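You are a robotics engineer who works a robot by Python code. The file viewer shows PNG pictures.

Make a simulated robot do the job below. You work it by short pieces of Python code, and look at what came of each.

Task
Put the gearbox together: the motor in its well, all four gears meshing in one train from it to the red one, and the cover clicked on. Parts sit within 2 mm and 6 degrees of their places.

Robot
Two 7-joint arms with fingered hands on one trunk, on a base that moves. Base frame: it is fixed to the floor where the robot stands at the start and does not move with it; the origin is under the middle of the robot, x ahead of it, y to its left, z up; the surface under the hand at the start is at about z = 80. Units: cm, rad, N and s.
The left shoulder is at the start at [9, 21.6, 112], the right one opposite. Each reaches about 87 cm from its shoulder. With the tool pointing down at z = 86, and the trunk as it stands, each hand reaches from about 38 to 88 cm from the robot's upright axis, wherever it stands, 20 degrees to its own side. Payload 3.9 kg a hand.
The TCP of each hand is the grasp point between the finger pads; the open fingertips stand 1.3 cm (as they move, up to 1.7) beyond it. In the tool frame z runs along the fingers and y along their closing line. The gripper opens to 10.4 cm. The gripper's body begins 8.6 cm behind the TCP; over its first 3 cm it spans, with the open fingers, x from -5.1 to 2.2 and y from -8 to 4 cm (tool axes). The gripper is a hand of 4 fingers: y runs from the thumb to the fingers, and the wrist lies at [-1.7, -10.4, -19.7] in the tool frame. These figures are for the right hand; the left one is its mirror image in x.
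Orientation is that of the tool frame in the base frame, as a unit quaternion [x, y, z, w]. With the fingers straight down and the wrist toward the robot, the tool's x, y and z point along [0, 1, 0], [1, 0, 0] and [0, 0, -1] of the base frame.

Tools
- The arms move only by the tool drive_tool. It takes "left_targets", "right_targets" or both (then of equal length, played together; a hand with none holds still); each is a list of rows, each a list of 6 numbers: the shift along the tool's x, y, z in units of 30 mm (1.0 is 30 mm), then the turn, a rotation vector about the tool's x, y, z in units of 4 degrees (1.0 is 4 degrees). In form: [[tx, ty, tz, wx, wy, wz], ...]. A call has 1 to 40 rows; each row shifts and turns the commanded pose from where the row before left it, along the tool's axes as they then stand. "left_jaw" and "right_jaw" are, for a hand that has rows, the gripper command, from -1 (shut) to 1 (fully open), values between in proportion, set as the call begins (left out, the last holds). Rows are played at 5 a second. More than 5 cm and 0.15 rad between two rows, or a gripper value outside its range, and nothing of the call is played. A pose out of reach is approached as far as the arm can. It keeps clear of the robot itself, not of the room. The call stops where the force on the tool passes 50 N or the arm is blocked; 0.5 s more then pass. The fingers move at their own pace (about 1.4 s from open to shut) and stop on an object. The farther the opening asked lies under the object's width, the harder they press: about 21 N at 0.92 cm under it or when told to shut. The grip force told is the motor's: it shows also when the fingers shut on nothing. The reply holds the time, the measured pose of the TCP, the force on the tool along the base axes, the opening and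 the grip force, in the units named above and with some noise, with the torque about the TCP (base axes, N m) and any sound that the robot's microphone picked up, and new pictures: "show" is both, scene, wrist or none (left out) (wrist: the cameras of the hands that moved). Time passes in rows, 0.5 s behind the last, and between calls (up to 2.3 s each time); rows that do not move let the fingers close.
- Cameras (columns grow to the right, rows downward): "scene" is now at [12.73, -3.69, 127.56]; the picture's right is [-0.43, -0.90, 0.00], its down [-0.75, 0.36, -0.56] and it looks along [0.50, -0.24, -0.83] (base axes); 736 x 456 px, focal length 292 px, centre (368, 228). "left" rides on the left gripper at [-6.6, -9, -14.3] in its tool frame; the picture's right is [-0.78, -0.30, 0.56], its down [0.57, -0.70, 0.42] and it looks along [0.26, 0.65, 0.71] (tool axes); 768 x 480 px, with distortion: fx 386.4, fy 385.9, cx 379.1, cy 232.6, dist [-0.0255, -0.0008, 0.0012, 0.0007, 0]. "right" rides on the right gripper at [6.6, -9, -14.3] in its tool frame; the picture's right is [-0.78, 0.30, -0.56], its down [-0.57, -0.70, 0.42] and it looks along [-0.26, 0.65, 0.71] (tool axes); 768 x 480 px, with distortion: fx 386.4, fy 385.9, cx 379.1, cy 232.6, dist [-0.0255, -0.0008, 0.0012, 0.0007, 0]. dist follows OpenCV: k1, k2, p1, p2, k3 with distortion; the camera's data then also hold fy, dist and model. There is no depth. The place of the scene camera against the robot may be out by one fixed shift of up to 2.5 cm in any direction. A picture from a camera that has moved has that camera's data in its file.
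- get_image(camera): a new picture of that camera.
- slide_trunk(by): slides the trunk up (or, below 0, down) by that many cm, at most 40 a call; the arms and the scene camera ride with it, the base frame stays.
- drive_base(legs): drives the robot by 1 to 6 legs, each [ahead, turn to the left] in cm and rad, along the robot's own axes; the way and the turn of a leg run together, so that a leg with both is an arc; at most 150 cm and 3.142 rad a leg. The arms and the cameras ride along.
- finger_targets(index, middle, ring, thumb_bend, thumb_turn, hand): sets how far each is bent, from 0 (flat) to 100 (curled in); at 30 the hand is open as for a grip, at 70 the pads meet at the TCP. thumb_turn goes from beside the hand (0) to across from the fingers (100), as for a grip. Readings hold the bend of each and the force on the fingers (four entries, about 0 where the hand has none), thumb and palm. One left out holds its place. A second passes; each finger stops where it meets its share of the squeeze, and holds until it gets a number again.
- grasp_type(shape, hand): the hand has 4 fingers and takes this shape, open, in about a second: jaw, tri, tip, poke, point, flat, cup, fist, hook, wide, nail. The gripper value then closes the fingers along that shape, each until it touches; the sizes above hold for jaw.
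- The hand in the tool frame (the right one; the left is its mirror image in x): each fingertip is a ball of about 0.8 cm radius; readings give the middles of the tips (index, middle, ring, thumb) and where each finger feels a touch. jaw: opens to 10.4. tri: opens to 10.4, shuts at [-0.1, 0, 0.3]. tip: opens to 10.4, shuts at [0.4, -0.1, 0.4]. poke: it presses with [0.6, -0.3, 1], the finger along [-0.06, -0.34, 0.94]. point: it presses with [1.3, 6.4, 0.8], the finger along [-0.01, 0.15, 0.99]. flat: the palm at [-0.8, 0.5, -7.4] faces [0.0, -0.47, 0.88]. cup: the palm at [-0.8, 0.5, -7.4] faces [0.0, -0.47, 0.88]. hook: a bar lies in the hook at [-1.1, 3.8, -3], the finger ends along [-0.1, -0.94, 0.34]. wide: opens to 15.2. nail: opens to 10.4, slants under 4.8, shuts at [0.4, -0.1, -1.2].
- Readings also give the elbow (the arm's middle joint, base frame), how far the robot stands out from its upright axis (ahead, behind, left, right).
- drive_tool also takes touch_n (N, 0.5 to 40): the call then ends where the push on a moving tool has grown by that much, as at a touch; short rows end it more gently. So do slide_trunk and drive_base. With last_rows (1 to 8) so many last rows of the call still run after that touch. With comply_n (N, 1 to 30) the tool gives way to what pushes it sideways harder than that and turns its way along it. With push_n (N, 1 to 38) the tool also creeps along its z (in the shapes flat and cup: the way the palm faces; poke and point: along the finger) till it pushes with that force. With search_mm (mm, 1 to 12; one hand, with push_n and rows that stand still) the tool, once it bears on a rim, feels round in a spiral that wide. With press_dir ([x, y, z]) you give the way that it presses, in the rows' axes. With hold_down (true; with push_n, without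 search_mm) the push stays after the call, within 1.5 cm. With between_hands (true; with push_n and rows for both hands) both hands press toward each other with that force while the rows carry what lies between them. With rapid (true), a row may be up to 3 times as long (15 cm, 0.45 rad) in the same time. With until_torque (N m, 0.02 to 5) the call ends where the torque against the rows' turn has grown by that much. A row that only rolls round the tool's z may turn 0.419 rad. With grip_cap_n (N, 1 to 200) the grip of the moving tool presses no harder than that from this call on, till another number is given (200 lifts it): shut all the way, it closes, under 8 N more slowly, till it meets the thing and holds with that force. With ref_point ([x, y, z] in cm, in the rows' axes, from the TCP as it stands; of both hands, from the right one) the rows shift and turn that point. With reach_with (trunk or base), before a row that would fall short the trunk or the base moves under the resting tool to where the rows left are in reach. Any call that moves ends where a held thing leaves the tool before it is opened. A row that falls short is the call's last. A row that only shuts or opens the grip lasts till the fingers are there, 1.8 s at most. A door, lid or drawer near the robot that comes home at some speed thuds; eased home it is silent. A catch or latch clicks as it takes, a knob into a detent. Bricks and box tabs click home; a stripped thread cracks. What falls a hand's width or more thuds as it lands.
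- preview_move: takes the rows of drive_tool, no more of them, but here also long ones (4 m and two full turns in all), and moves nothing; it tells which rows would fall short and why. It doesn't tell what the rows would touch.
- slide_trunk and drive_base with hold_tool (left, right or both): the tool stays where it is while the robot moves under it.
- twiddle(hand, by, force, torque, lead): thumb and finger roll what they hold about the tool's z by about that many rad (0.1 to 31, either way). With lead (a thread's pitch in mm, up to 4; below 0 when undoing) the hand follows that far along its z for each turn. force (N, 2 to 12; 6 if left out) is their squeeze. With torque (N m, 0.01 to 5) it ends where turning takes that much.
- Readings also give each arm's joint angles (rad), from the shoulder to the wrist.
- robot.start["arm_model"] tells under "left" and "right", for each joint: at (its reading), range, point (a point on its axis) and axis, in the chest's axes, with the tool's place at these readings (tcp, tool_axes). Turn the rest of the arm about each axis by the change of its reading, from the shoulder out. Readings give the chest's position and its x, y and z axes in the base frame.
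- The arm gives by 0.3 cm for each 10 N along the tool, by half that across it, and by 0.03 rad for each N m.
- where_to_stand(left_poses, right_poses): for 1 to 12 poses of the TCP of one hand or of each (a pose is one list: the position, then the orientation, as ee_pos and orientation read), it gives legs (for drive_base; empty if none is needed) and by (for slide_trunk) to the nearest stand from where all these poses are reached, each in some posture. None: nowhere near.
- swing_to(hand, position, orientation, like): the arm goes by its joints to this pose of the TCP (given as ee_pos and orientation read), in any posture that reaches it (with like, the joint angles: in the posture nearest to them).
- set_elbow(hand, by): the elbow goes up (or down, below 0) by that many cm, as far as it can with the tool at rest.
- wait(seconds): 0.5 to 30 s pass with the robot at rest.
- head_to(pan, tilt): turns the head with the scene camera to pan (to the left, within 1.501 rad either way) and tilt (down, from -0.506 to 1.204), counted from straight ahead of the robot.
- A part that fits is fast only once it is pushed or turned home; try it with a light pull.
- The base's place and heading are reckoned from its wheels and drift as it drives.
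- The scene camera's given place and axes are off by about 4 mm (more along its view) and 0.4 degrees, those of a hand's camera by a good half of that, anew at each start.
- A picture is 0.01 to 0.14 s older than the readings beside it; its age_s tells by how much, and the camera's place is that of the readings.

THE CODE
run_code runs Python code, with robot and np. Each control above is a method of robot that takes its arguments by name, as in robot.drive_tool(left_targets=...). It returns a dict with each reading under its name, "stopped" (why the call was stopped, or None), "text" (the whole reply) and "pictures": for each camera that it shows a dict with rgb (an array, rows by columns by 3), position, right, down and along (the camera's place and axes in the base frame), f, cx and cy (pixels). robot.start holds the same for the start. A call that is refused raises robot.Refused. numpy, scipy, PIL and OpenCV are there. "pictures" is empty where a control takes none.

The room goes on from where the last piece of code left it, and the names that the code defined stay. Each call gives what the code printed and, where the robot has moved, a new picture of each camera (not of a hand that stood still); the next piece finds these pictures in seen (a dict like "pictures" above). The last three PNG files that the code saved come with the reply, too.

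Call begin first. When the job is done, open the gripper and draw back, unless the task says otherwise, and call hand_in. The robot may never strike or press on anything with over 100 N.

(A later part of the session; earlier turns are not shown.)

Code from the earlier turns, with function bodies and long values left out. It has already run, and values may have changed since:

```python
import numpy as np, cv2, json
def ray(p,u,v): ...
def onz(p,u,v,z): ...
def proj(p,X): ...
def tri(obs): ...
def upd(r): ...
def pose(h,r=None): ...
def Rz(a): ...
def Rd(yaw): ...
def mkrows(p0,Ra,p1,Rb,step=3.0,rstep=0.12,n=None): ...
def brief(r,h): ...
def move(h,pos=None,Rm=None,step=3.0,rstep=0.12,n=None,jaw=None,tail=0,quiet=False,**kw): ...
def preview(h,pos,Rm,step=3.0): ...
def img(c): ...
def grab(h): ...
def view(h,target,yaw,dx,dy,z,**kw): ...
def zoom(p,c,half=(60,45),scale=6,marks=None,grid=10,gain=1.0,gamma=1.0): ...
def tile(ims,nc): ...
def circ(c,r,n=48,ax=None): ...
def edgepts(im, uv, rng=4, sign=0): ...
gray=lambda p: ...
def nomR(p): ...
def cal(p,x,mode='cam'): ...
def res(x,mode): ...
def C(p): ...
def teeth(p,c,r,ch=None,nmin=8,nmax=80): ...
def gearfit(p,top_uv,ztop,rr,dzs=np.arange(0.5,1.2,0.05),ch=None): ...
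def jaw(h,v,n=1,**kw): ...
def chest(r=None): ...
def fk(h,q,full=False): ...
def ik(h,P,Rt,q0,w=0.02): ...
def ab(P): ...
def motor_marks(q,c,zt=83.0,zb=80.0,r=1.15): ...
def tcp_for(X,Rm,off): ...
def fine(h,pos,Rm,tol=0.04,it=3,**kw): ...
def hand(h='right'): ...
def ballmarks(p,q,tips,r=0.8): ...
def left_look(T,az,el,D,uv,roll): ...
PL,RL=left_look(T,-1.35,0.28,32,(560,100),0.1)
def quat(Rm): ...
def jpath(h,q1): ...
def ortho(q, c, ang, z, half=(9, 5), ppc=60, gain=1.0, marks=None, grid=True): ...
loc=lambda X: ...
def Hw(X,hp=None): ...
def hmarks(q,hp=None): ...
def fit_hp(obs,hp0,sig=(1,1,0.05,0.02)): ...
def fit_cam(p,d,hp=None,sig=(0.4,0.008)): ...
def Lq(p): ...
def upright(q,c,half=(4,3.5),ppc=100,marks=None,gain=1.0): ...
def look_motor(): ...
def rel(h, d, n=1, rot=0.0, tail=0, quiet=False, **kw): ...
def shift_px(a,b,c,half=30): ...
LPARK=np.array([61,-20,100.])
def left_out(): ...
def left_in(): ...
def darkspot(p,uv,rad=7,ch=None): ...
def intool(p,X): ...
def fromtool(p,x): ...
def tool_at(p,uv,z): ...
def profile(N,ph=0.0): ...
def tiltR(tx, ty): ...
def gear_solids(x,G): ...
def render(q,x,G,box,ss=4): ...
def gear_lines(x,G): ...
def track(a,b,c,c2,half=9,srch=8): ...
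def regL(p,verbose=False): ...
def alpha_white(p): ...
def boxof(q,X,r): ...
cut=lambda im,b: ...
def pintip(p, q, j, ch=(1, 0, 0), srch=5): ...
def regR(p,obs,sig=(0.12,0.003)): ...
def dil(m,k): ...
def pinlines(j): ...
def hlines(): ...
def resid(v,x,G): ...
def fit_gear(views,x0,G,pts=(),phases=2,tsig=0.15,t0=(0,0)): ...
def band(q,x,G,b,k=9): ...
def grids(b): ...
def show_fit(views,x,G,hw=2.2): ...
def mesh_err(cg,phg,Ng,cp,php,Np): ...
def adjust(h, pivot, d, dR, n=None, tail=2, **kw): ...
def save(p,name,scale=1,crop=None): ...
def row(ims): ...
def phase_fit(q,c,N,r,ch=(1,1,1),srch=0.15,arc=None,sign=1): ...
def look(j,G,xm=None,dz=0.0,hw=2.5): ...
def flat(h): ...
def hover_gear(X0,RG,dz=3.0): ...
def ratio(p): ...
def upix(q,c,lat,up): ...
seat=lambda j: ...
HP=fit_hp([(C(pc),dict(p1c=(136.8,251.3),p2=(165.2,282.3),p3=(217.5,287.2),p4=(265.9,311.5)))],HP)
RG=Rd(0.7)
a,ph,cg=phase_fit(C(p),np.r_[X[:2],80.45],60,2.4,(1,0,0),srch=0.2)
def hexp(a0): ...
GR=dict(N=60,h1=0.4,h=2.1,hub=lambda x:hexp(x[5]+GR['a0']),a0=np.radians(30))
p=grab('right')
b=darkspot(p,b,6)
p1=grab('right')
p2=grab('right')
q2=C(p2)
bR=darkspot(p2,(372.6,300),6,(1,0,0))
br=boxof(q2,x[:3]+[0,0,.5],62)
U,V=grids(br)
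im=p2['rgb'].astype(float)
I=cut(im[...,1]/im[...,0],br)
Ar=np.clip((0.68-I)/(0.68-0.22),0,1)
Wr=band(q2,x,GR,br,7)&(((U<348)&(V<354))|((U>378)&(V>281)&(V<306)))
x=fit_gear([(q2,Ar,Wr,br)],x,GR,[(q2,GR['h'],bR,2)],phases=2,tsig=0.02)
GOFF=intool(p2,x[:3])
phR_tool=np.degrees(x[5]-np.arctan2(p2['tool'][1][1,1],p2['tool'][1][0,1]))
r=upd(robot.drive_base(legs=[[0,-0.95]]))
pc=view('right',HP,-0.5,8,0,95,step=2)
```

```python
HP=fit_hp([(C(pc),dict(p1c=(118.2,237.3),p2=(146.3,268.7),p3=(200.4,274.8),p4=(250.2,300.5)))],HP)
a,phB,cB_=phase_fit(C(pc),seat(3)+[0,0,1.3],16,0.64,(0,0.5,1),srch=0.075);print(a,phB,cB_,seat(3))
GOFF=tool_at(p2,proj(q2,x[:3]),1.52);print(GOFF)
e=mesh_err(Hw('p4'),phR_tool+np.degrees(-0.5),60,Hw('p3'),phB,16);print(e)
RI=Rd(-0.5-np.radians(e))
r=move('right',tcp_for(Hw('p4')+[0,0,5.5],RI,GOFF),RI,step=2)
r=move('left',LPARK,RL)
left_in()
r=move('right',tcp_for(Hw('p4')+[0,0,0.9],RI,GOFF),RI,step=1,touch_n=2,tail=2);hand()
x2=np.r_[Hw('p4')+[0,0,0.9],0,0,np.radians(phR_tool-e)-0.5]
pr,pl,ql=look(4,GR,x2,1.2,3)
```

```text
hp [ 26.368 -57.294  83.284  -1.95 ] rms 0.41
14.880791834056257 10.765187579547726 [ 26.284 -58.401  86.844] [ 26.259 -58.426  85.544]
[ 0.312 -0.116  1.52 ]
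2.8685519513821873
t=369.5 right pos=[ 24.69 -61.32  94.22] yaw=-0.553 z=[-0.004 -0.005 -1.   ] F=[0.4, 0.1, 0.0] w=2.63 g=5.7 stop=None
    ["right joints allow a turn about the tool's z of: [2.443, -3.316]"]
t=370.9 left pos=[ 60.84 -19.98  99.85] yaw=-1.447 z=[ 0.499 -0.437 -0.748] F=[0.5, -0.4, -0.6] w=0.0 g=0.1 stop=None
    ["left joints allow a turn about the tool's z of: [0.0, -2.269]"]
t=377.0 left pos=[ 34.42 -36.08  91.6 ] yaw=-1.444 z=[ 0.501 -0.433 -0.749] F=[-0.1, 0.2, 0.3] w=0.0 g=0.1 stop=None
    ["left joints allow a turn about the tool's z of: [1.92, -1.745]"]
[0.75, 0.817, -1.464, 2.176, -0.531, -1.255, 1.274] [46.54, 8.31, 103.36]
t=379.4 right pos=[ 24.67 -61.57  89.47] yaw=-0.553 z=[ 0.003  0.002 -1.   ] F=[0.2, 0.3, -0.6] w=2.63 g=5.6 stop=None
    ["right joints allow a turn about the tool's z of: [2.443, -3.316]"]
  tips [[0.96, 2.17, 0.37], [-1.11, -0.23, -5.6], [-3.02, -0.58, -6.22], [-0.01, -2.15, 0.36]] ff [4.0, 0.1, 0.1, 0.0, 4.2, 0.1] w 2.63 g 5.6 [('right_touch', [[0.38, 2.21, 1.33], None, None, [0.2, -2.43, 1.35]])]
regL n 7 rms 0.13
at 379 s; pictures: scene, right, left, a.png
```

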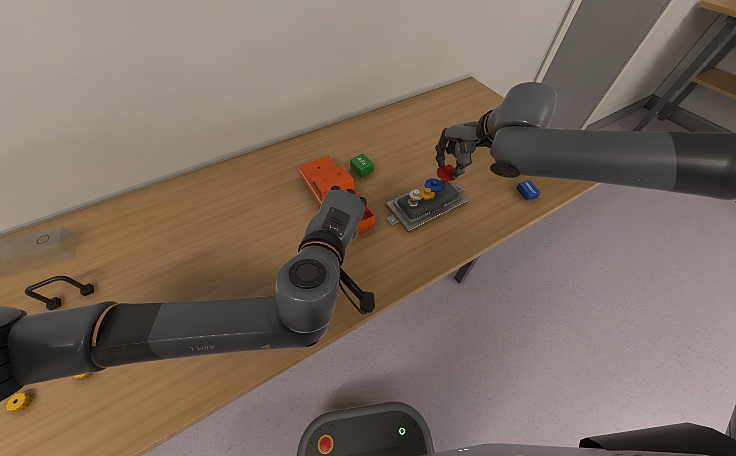

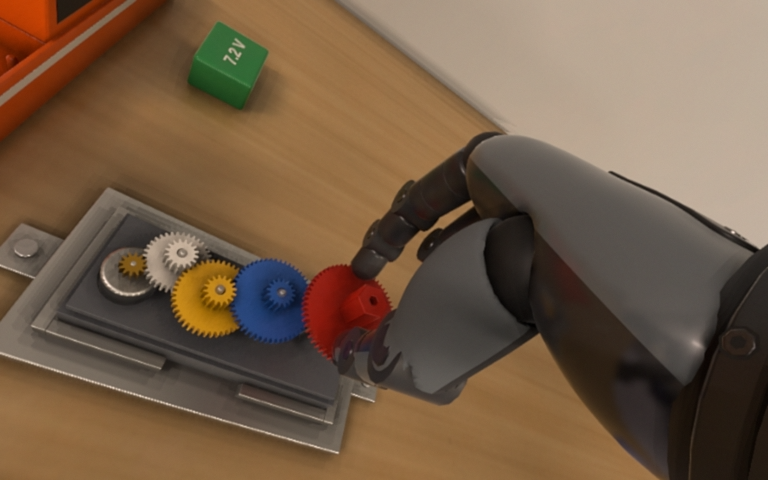

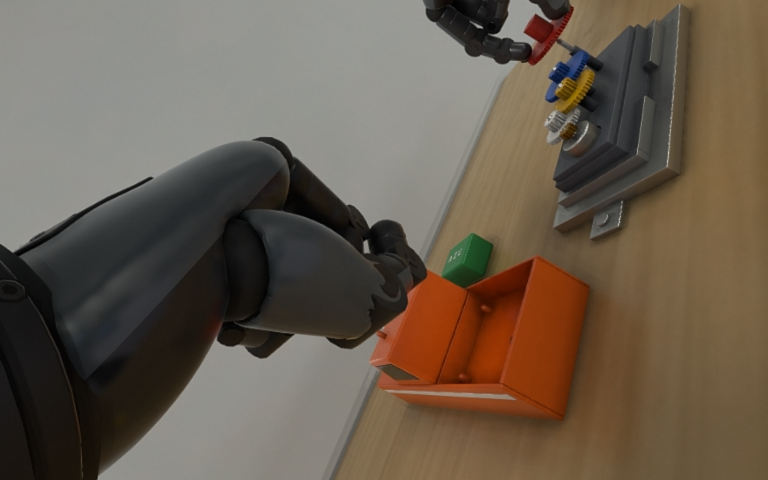

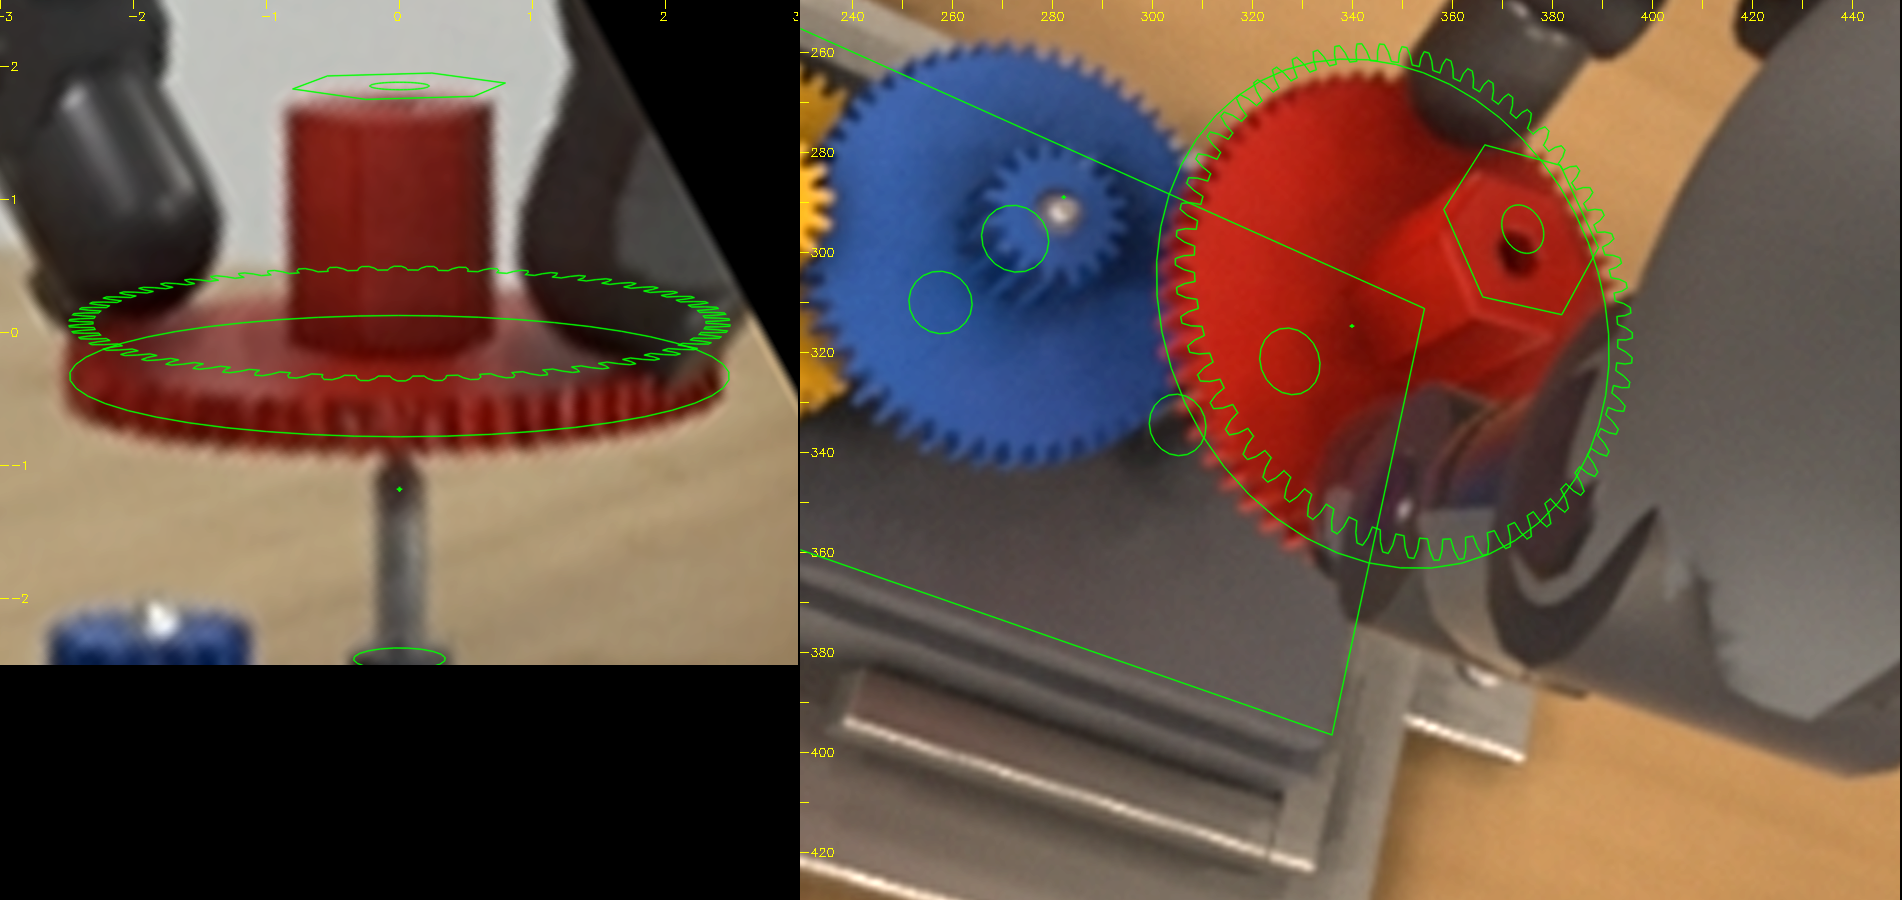

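```python
qr=regR(pr,[('p3',(281.4,291.7))])
X,e_=tri([(qr,*darkspot(pr,bR,6,(1,0,0))),(ql,*upix(ql,Hw('p4')+[0,0,1.2],-0.06,1.69))]);xg=X-[0,0,GR['h']];print(xg-Hw('p4'),e_)
tgt=Hw('p4')+[0,0,0.4]
r=adjust('right',xg,tgt-xg,np.eye(3),touch_n=2)
x2[:3]=tgt
pr,pl,ql=look(4,GR,x2,0.6,2.8)
```

```text
regR rms 0.03 shift [ 0.098 -0.021  0.046] [0.001 0.    0.   ]
[ 0.018 -0.102  0.705] [0.05689798236223075, 0.05689798236223381]
t=380.2 right pos=[ 24.81 -61.46  89.27] yaw=-0.551 z=[ 0.003  0.002 -1.   ] F=[0.2, -1.1, -0.4] w=2.63 g=5.5 stop=None
    ["right joints allow a turn about the tool's z of: [2.443, -3.316]"]
regL n 7 rms 0.11
at 380 s; pictures: scene, right, a.png
```

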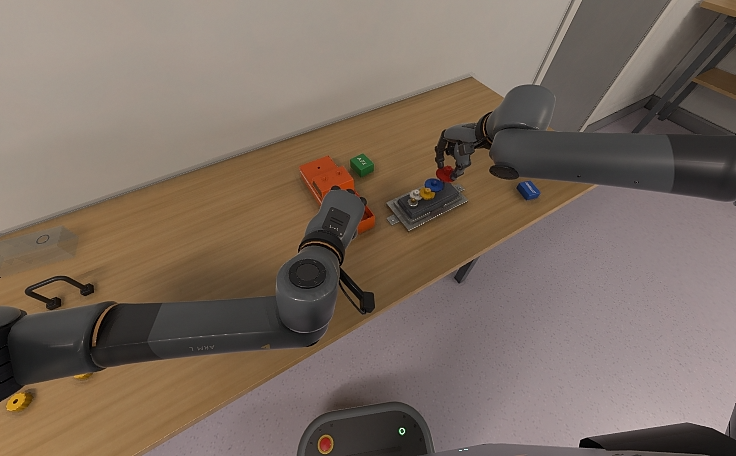

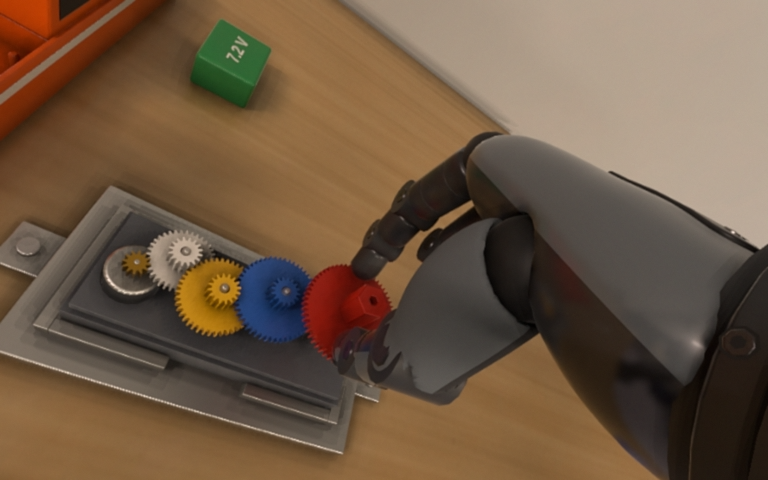

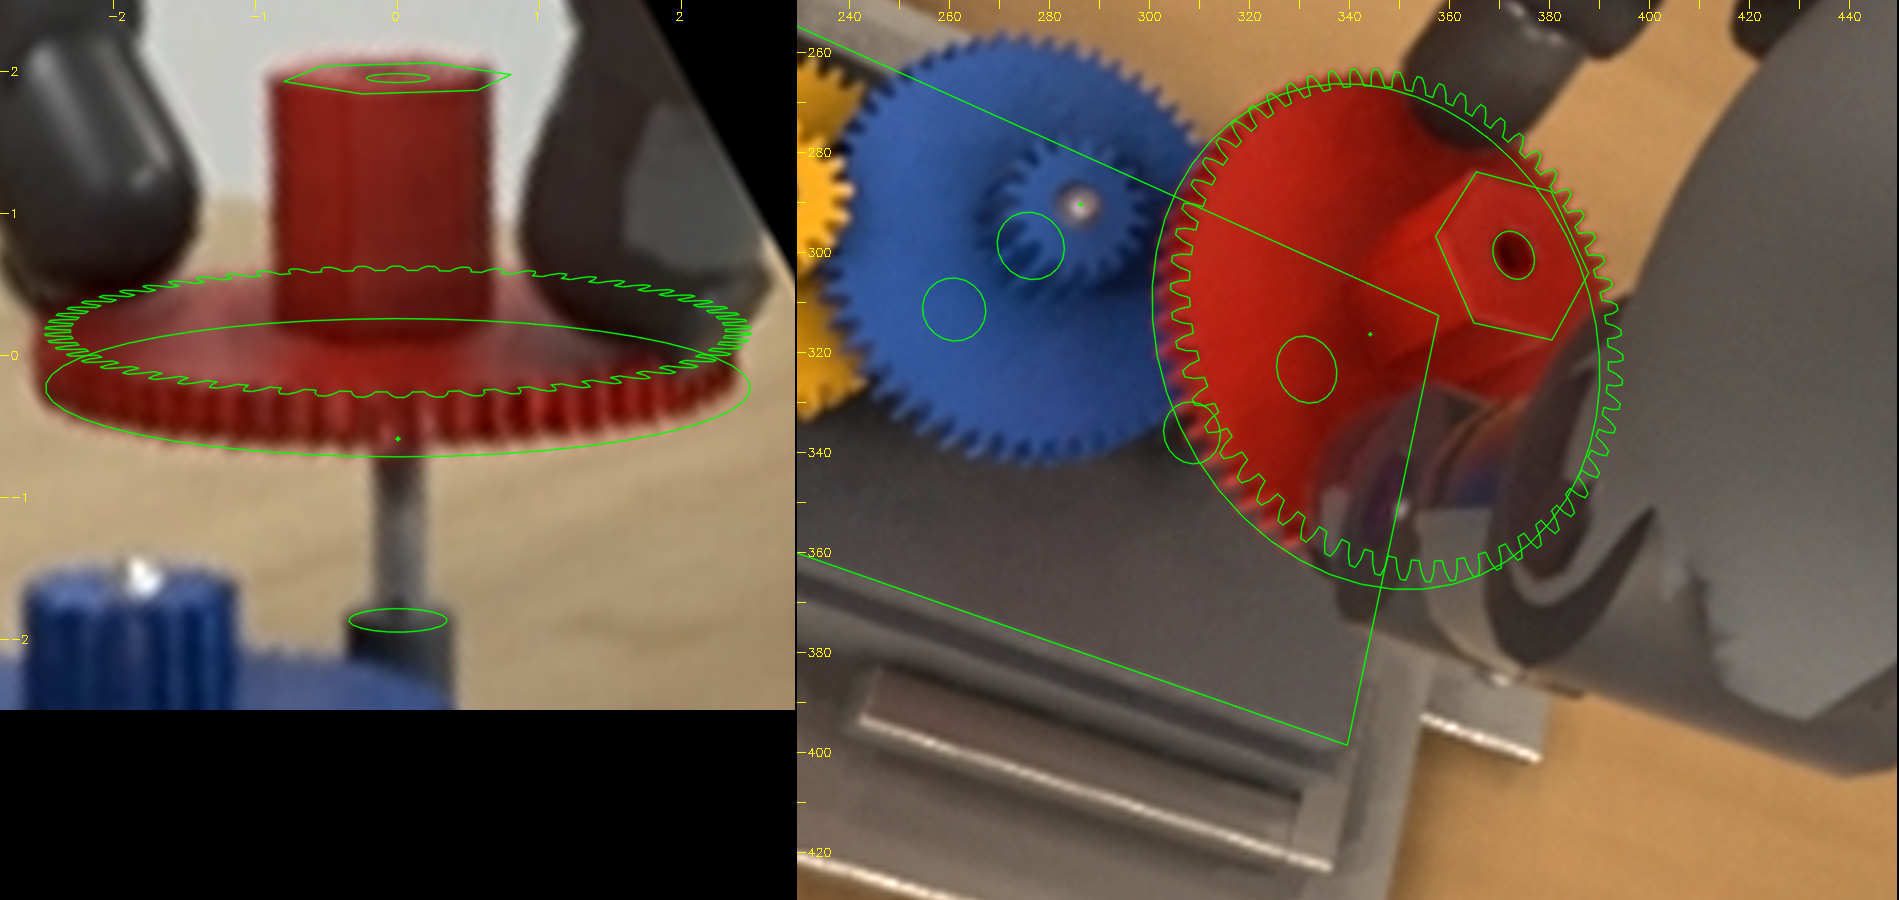

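```python
r=rel('right',[-0.085,-0.02,-0.1],touch_n=2)
r=rel('right',[0,0,-0.8],n=8,touch_n=2,tail=2);hand()
if not r['stopped']:
    r=rel('right',[0,0,-1.1],n=11,touch_n=2,tail=2);hand()
x2[:3]=seat(4)
pr,pl,ql=look(4,GR,x2,-0.6,2.8)
```

```text
t=380.7 right pos=[ 24.68 -61.59  89.32] yaw=-0.553 z=[ 0.003  0.002 -1.   ] F=[-0.2, 0.0, -0.9] w=2.63 g=5.2 stop=None
    ["right joints allow a turn about the tool's z of: [2.443, -3.316]"]
t=382.0 right pos=[ 24.74 -61.38  88.93] yaw=-0.553 z=[ 0.003  0.002 -1.   ] F=[1.0, -0.2, 0.7] w=2.63 g=5.7 stop=stopped in row 4 (right hand): the force on the tool changed by as much as was asked; the commanded pose now lies on the row's line, as far along as the tool got
    ["right joints allow a turn about the tool's z of: [2.443, -3.316]", "stopped in row 4 (right hand): the force on the tool changed by as much as was asked; the commanded pose now lies on the row's line, as far along as the tool got"]
  tips [[0.88, 2.1, 0.37], [-1.11, -0.23, -5.6], [-3.02, -0.58, -6.22], [-0.01, -2.15, 0.36]] ff [4.1, 0.1, 0.1, 0.0, 4.4, 0.1] w 2.63 g 5.7 [('right_touch', [[0.35, 2.19, 1.21], None, None, [0.2, -2.37, 1.3]])]
regL n 6 rms 0.07
at 382 s; pictures: scene, a.png
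```

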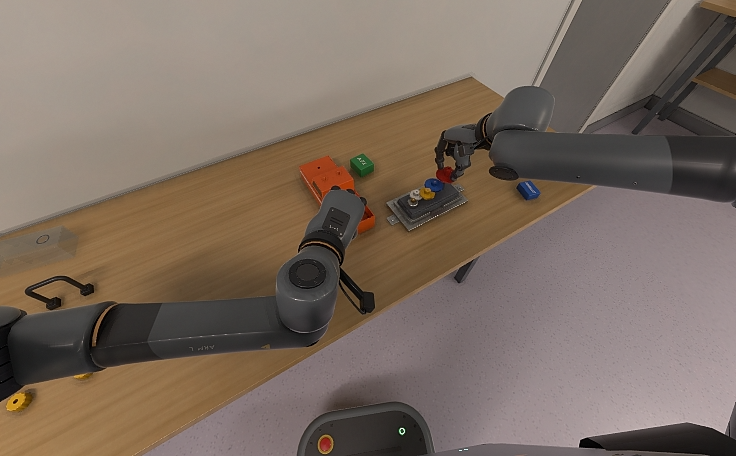

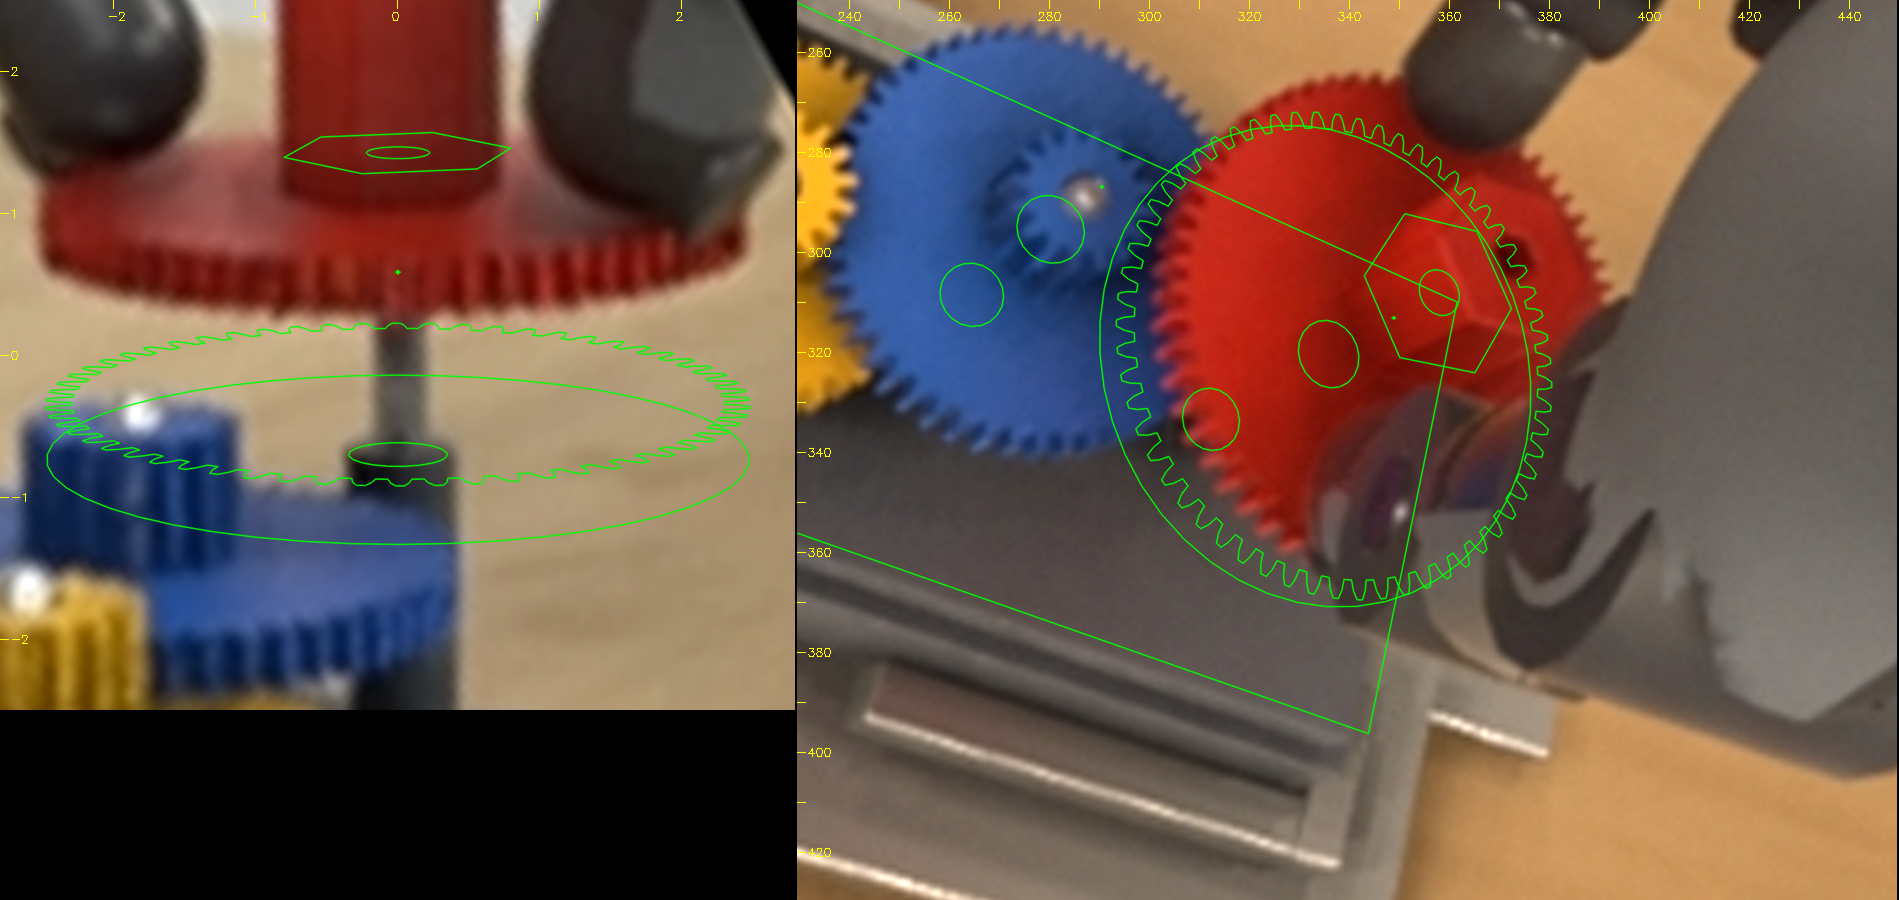

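```python
qr=regR(pr,[('p3',(287.2,288.8))])
bb=darkspot(pr,bR,6,(1,0,0));print(bb)
for dz in(1.5,1.56): print(onz(qr,*bb,seat(4)[2]+dz+GR['h'])-seat(4))
x3=np.r_[seat(4)+[0,0,1.53],0,0,x2[5]]
save(row([upright(ql,Hw('p4')+[0,0,0.6],(2.8,2.5),140,gear_lines(x3,GR)+pinlines(4),1.2),zoom(pr,(330,310),(75,60),7,[proj(qr,l) for l in hlines()+gear_lines(x3,GR)],gain=1.5)]),'a.png')
r=upd(robot.wait(seconds=1.5));print(r['right_mean force'])
```

```text
regR rms 0.04 shift [ 0.058 -0.109  0.076] [0.001 0.001 0.   ]
[372.751 301.248]
[-0.045 -0.012  3.67 ]
[-0.065  0.032  3.73 ]
[-0.14, 0.26, -0.25]
at 384 s; pictures: scene, a.png
```

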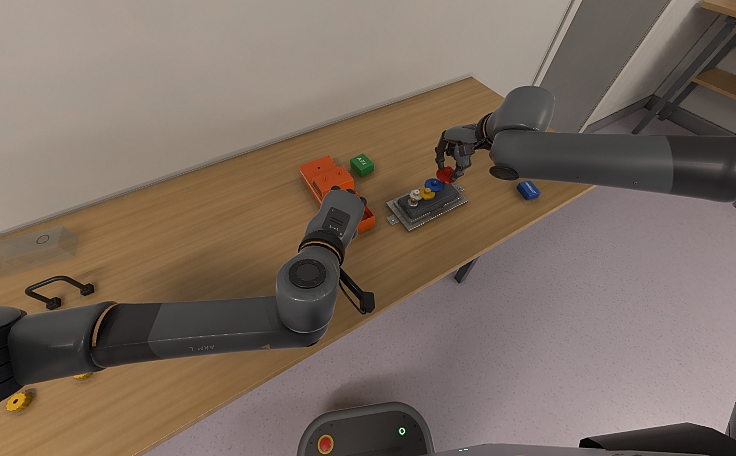

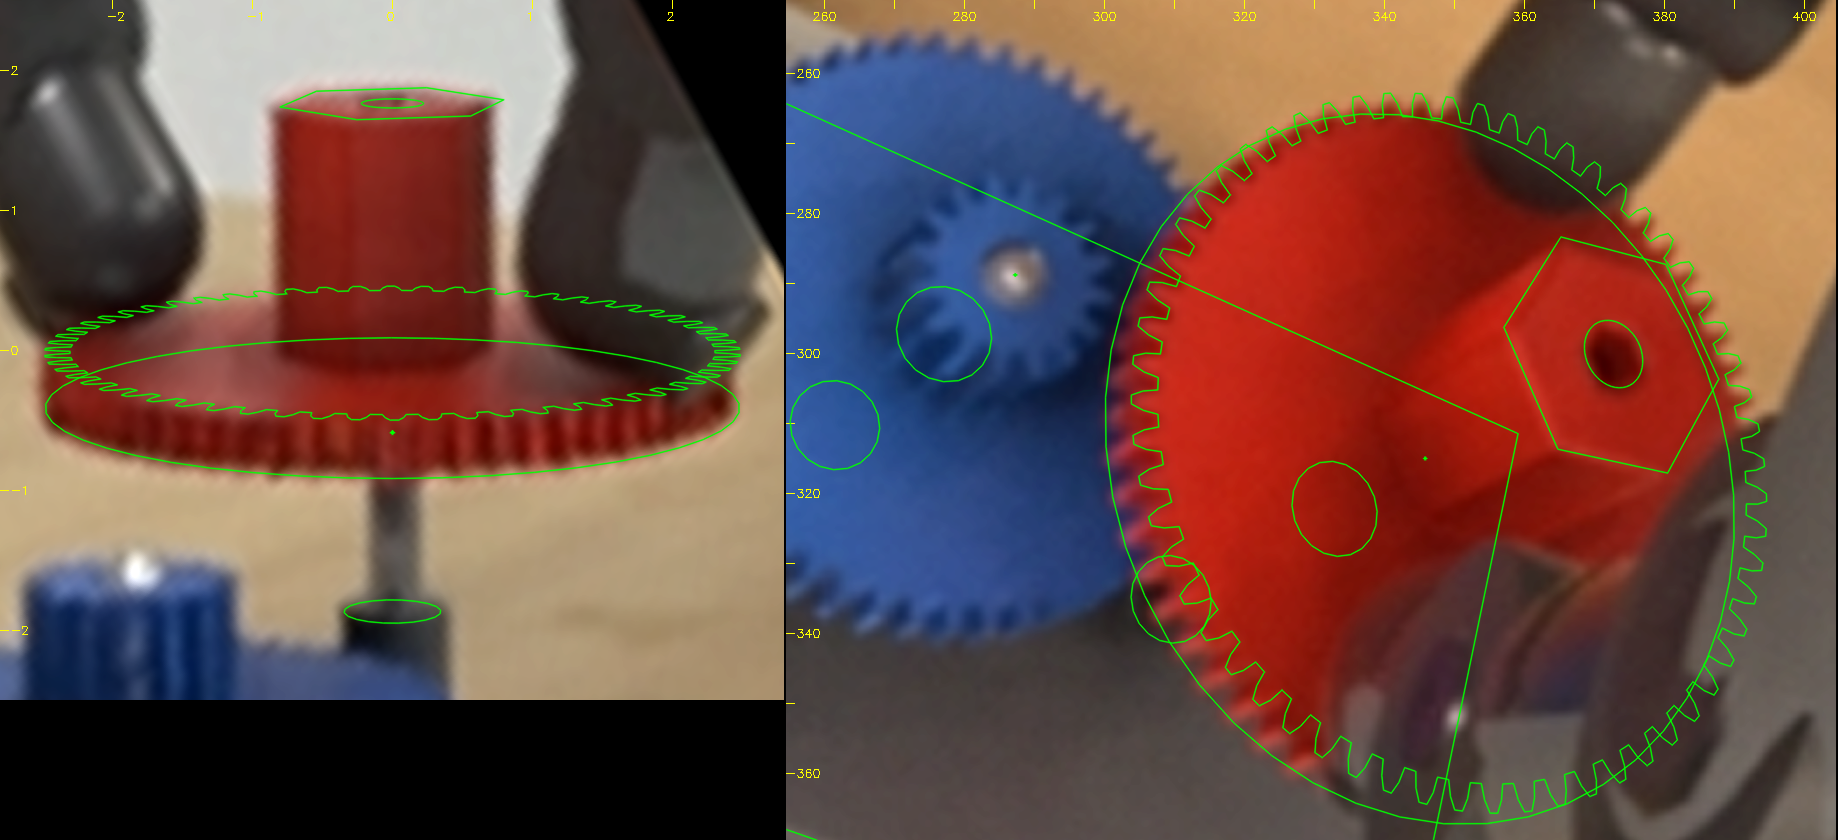

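```python
import inspect
r=rel('right',[0,0,-0.7],n=7,touch_n=3,tail=2)
print(r['text'] if isinstance(r,dict) else r)
pr,pl,ql=look(4,GR,x2,-0.6,2.8)
```

```text
t=385.5 right pos=[ 24.77 -61.5   88.26] yaw=-0.551 z=[ 0.003  0.002 -1.   ] F=[0.2, -0.3, -0.2] w=2.64 g=5.6 stop=None
    ["right joints allow a turn about the tool's z of: [2.443, -3.316]"]
time_s: 385.5
left_ee_pos: [34.41, -36.09, 91.62]
left_orientation: [0.927, 0.124, 0.235, 0.265]
left_wrist_force: [1.1, 0.2, 0.0]
left_mean force: [0.01, -0.4, -0.1]
left_ft_torque: [0.02, 0.02, -0.04]
left_gripper_width: 0.0
left_grasp_force: 0.1
left_shape: fist
left_bend: [100.0, 100.0, 100.0, 84.0, 83.0]
left_finger forces: [0.0, 0.1, 0.1, 0.1, 0.0, 0.0]
left_fingertips: [[-0.81, -0.52, -5.57], [1.03, -0.62, -5.56], [2.99, -0.99, -6.11], [-2.07, 1.7, -1.78]]
left_joint angles: [0.75, 0.817, -1.464, 2.176, -0.531, -1.255, 1.274]
left_elbow: [46.54, 8.31, 103.36]
right_ee_pos: [24.77, -61.5, 88.26]
right_orientation: [0.873, 0.488, 0.002, 0.0]
right_wrist_force: [0.2, -0.3, -0.2]
right_mean force: [-0.1, 0.47, -0.08]
right_ft_torque: [0.03, 0.0, 0.01]
right_gripper_width: 2.64
right_grasp_force: 5.6
right_shape: tip
right_bend: [60.0, 100.0, 100.0, 61.0, 100.0]
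right_finger forces: [4.7, 0.1, 0.0, 0.0, 4.2, 0.0]
right_fingertips: [[0.88, 2.1, 0.37], [-1.11, -0.23, -5.6], [-3.02, -0.58, -6.22], [-0.01, -2.15, 0.36]]
right_touch: [[0.38, 2.17, 1.29], -, -, [-0.2, -2.48, 1.25]]
right_joint angles: [1.038, 1.396, -1.379, 1.95, 0.916, -0.677, 0.901]
right_elbow: [-17.7, -49.69, 118.82]
right joints allow a turn about the tool's z of: [2.443, -3.316]
trunk travel left (down, up): [-62.9, 31.1]
robot x, y, heading: [0.35, -0.22, -0.789]
stands out: [65.8, 24.1, 45.7, 55.0]
chest position: [-0.0, 0.02, 117.6]
chest axes: [[0.7039, -0.7103, -0.0001], [0.7103, 0.7039, 0.0], [0.0001, -0.0001, 1.0]]
head pan, tilt: [-0.148, 0.949]
regL n 7 rms 0.14
at 386 s; pictures: scene, right, a.png
```

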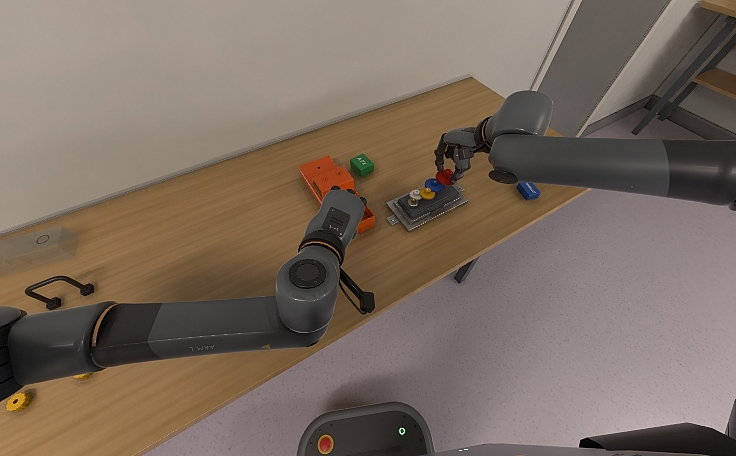

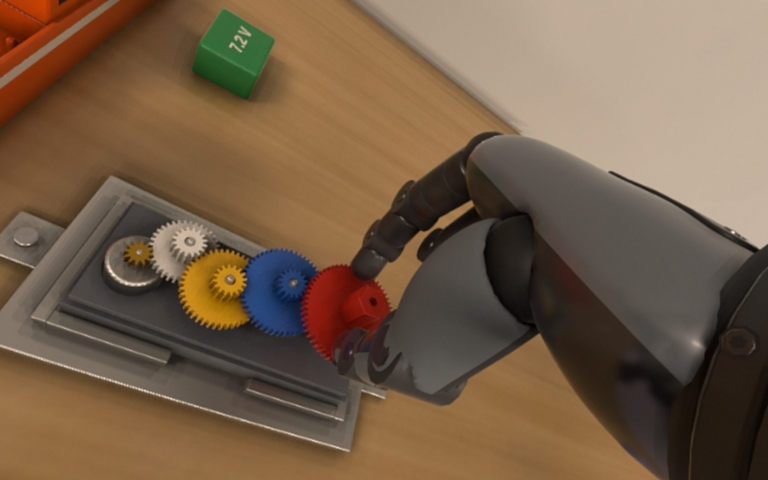

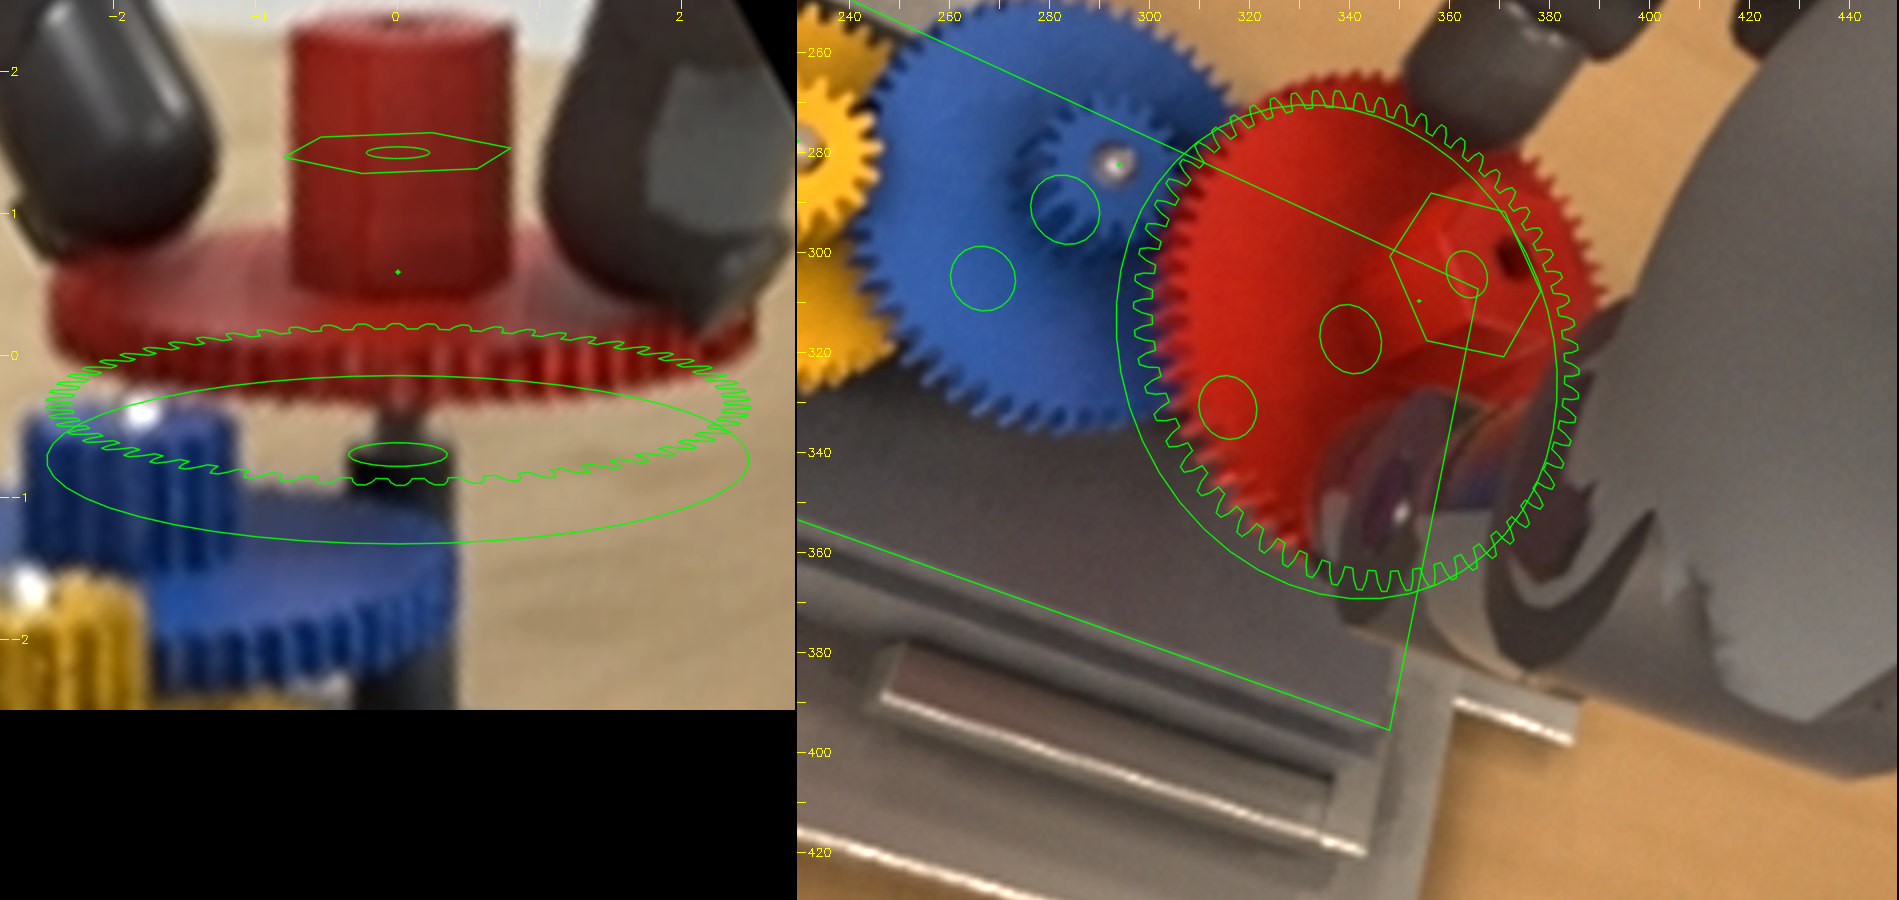

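```python
r=rel('right',[0,0,-1.0],n=10,touch_n=3,tail=2)
print(r.get('right_mean force'))
pr,pl,ql=look(4,GR,x2,-0.6,2.8)
```

```text
t=388.1 right pos=[ 24.66 -61.52  87.51] yaw=-0.553 z=[ 0.003  0.002 -1.   ] F=[0.3, 0.7, 2.2] w=2.64 g=4.9 stop=None
    ["right joints allow a turn about the tool's z of: [2.443, -0.349]"]
[-0.58, -0.03, 3.03]
regL n 6 rms 0.11
at 388 s; pictures: scene, right, a.png
```

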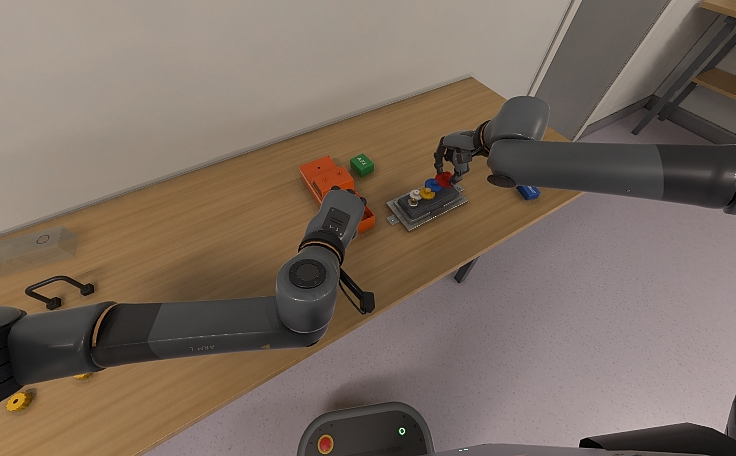

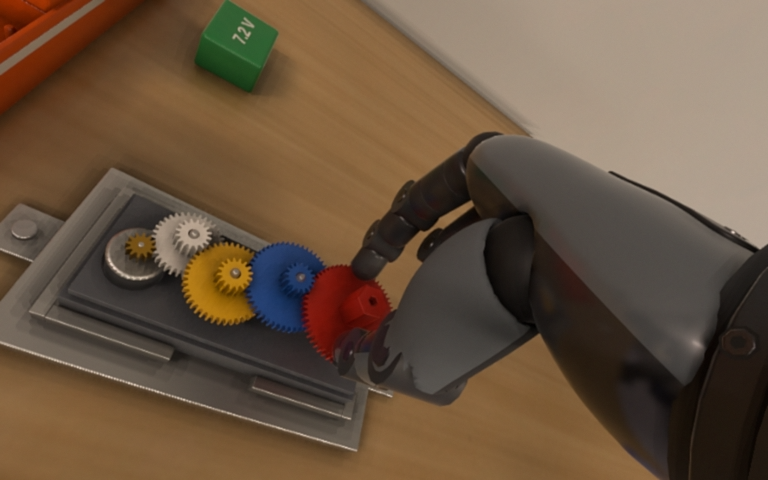

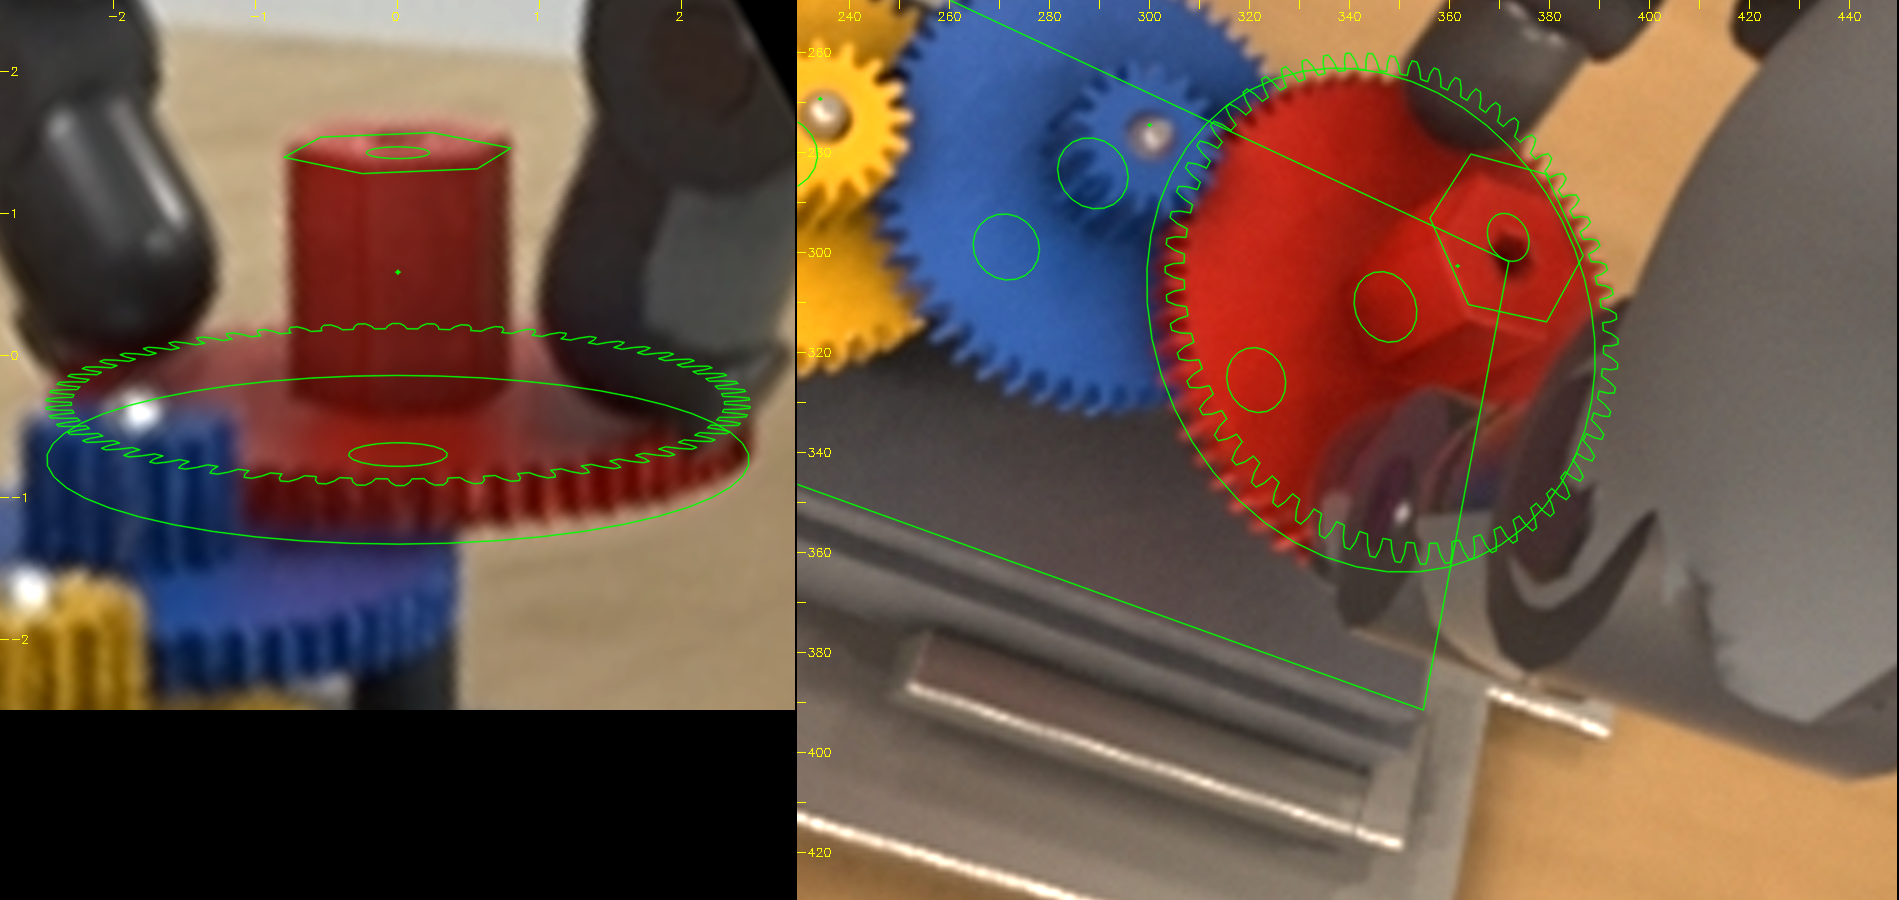

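```python
r=jaw('right',-0.3,2); brief(r,'right')
r=rel('right',[0,0,5],n=6,tail=2)
pr,pl,ql=look(4,GR,x2,-0.6,2.8)
```

```text
t=389.4 right pos=[ 24.68 -61.51  87.34] yaw=-0.553 z=[ 0.003  0.002 -1.   ] F=[-0.5, -0.8, -0.7] w=3.77 g=4.8 stop=None
    ["right joints allow a turn about the tool's z of: [2.443, -0.349]"]
t=390.4 right pos=[ 24.62 -61.45  88.14] yaw=-0.551 z=[ 0.003  0.002 -1.   ] F=[-0.4, 0.2, 0.9] w=3.48 g=0.0 stop=stopped in row 3 (right hand): the held thing left the tool; the commanded pose is now the measured one
    ["right joints allow a turn about the tool's z of: [2.443, -0.349]", 'stopped in row 3 (right hand): the held thing left the tool; the commanded pose is now the measured one']
regL n 7 rms 0.11
at 390 s; pictures: scene, right, a.png
```

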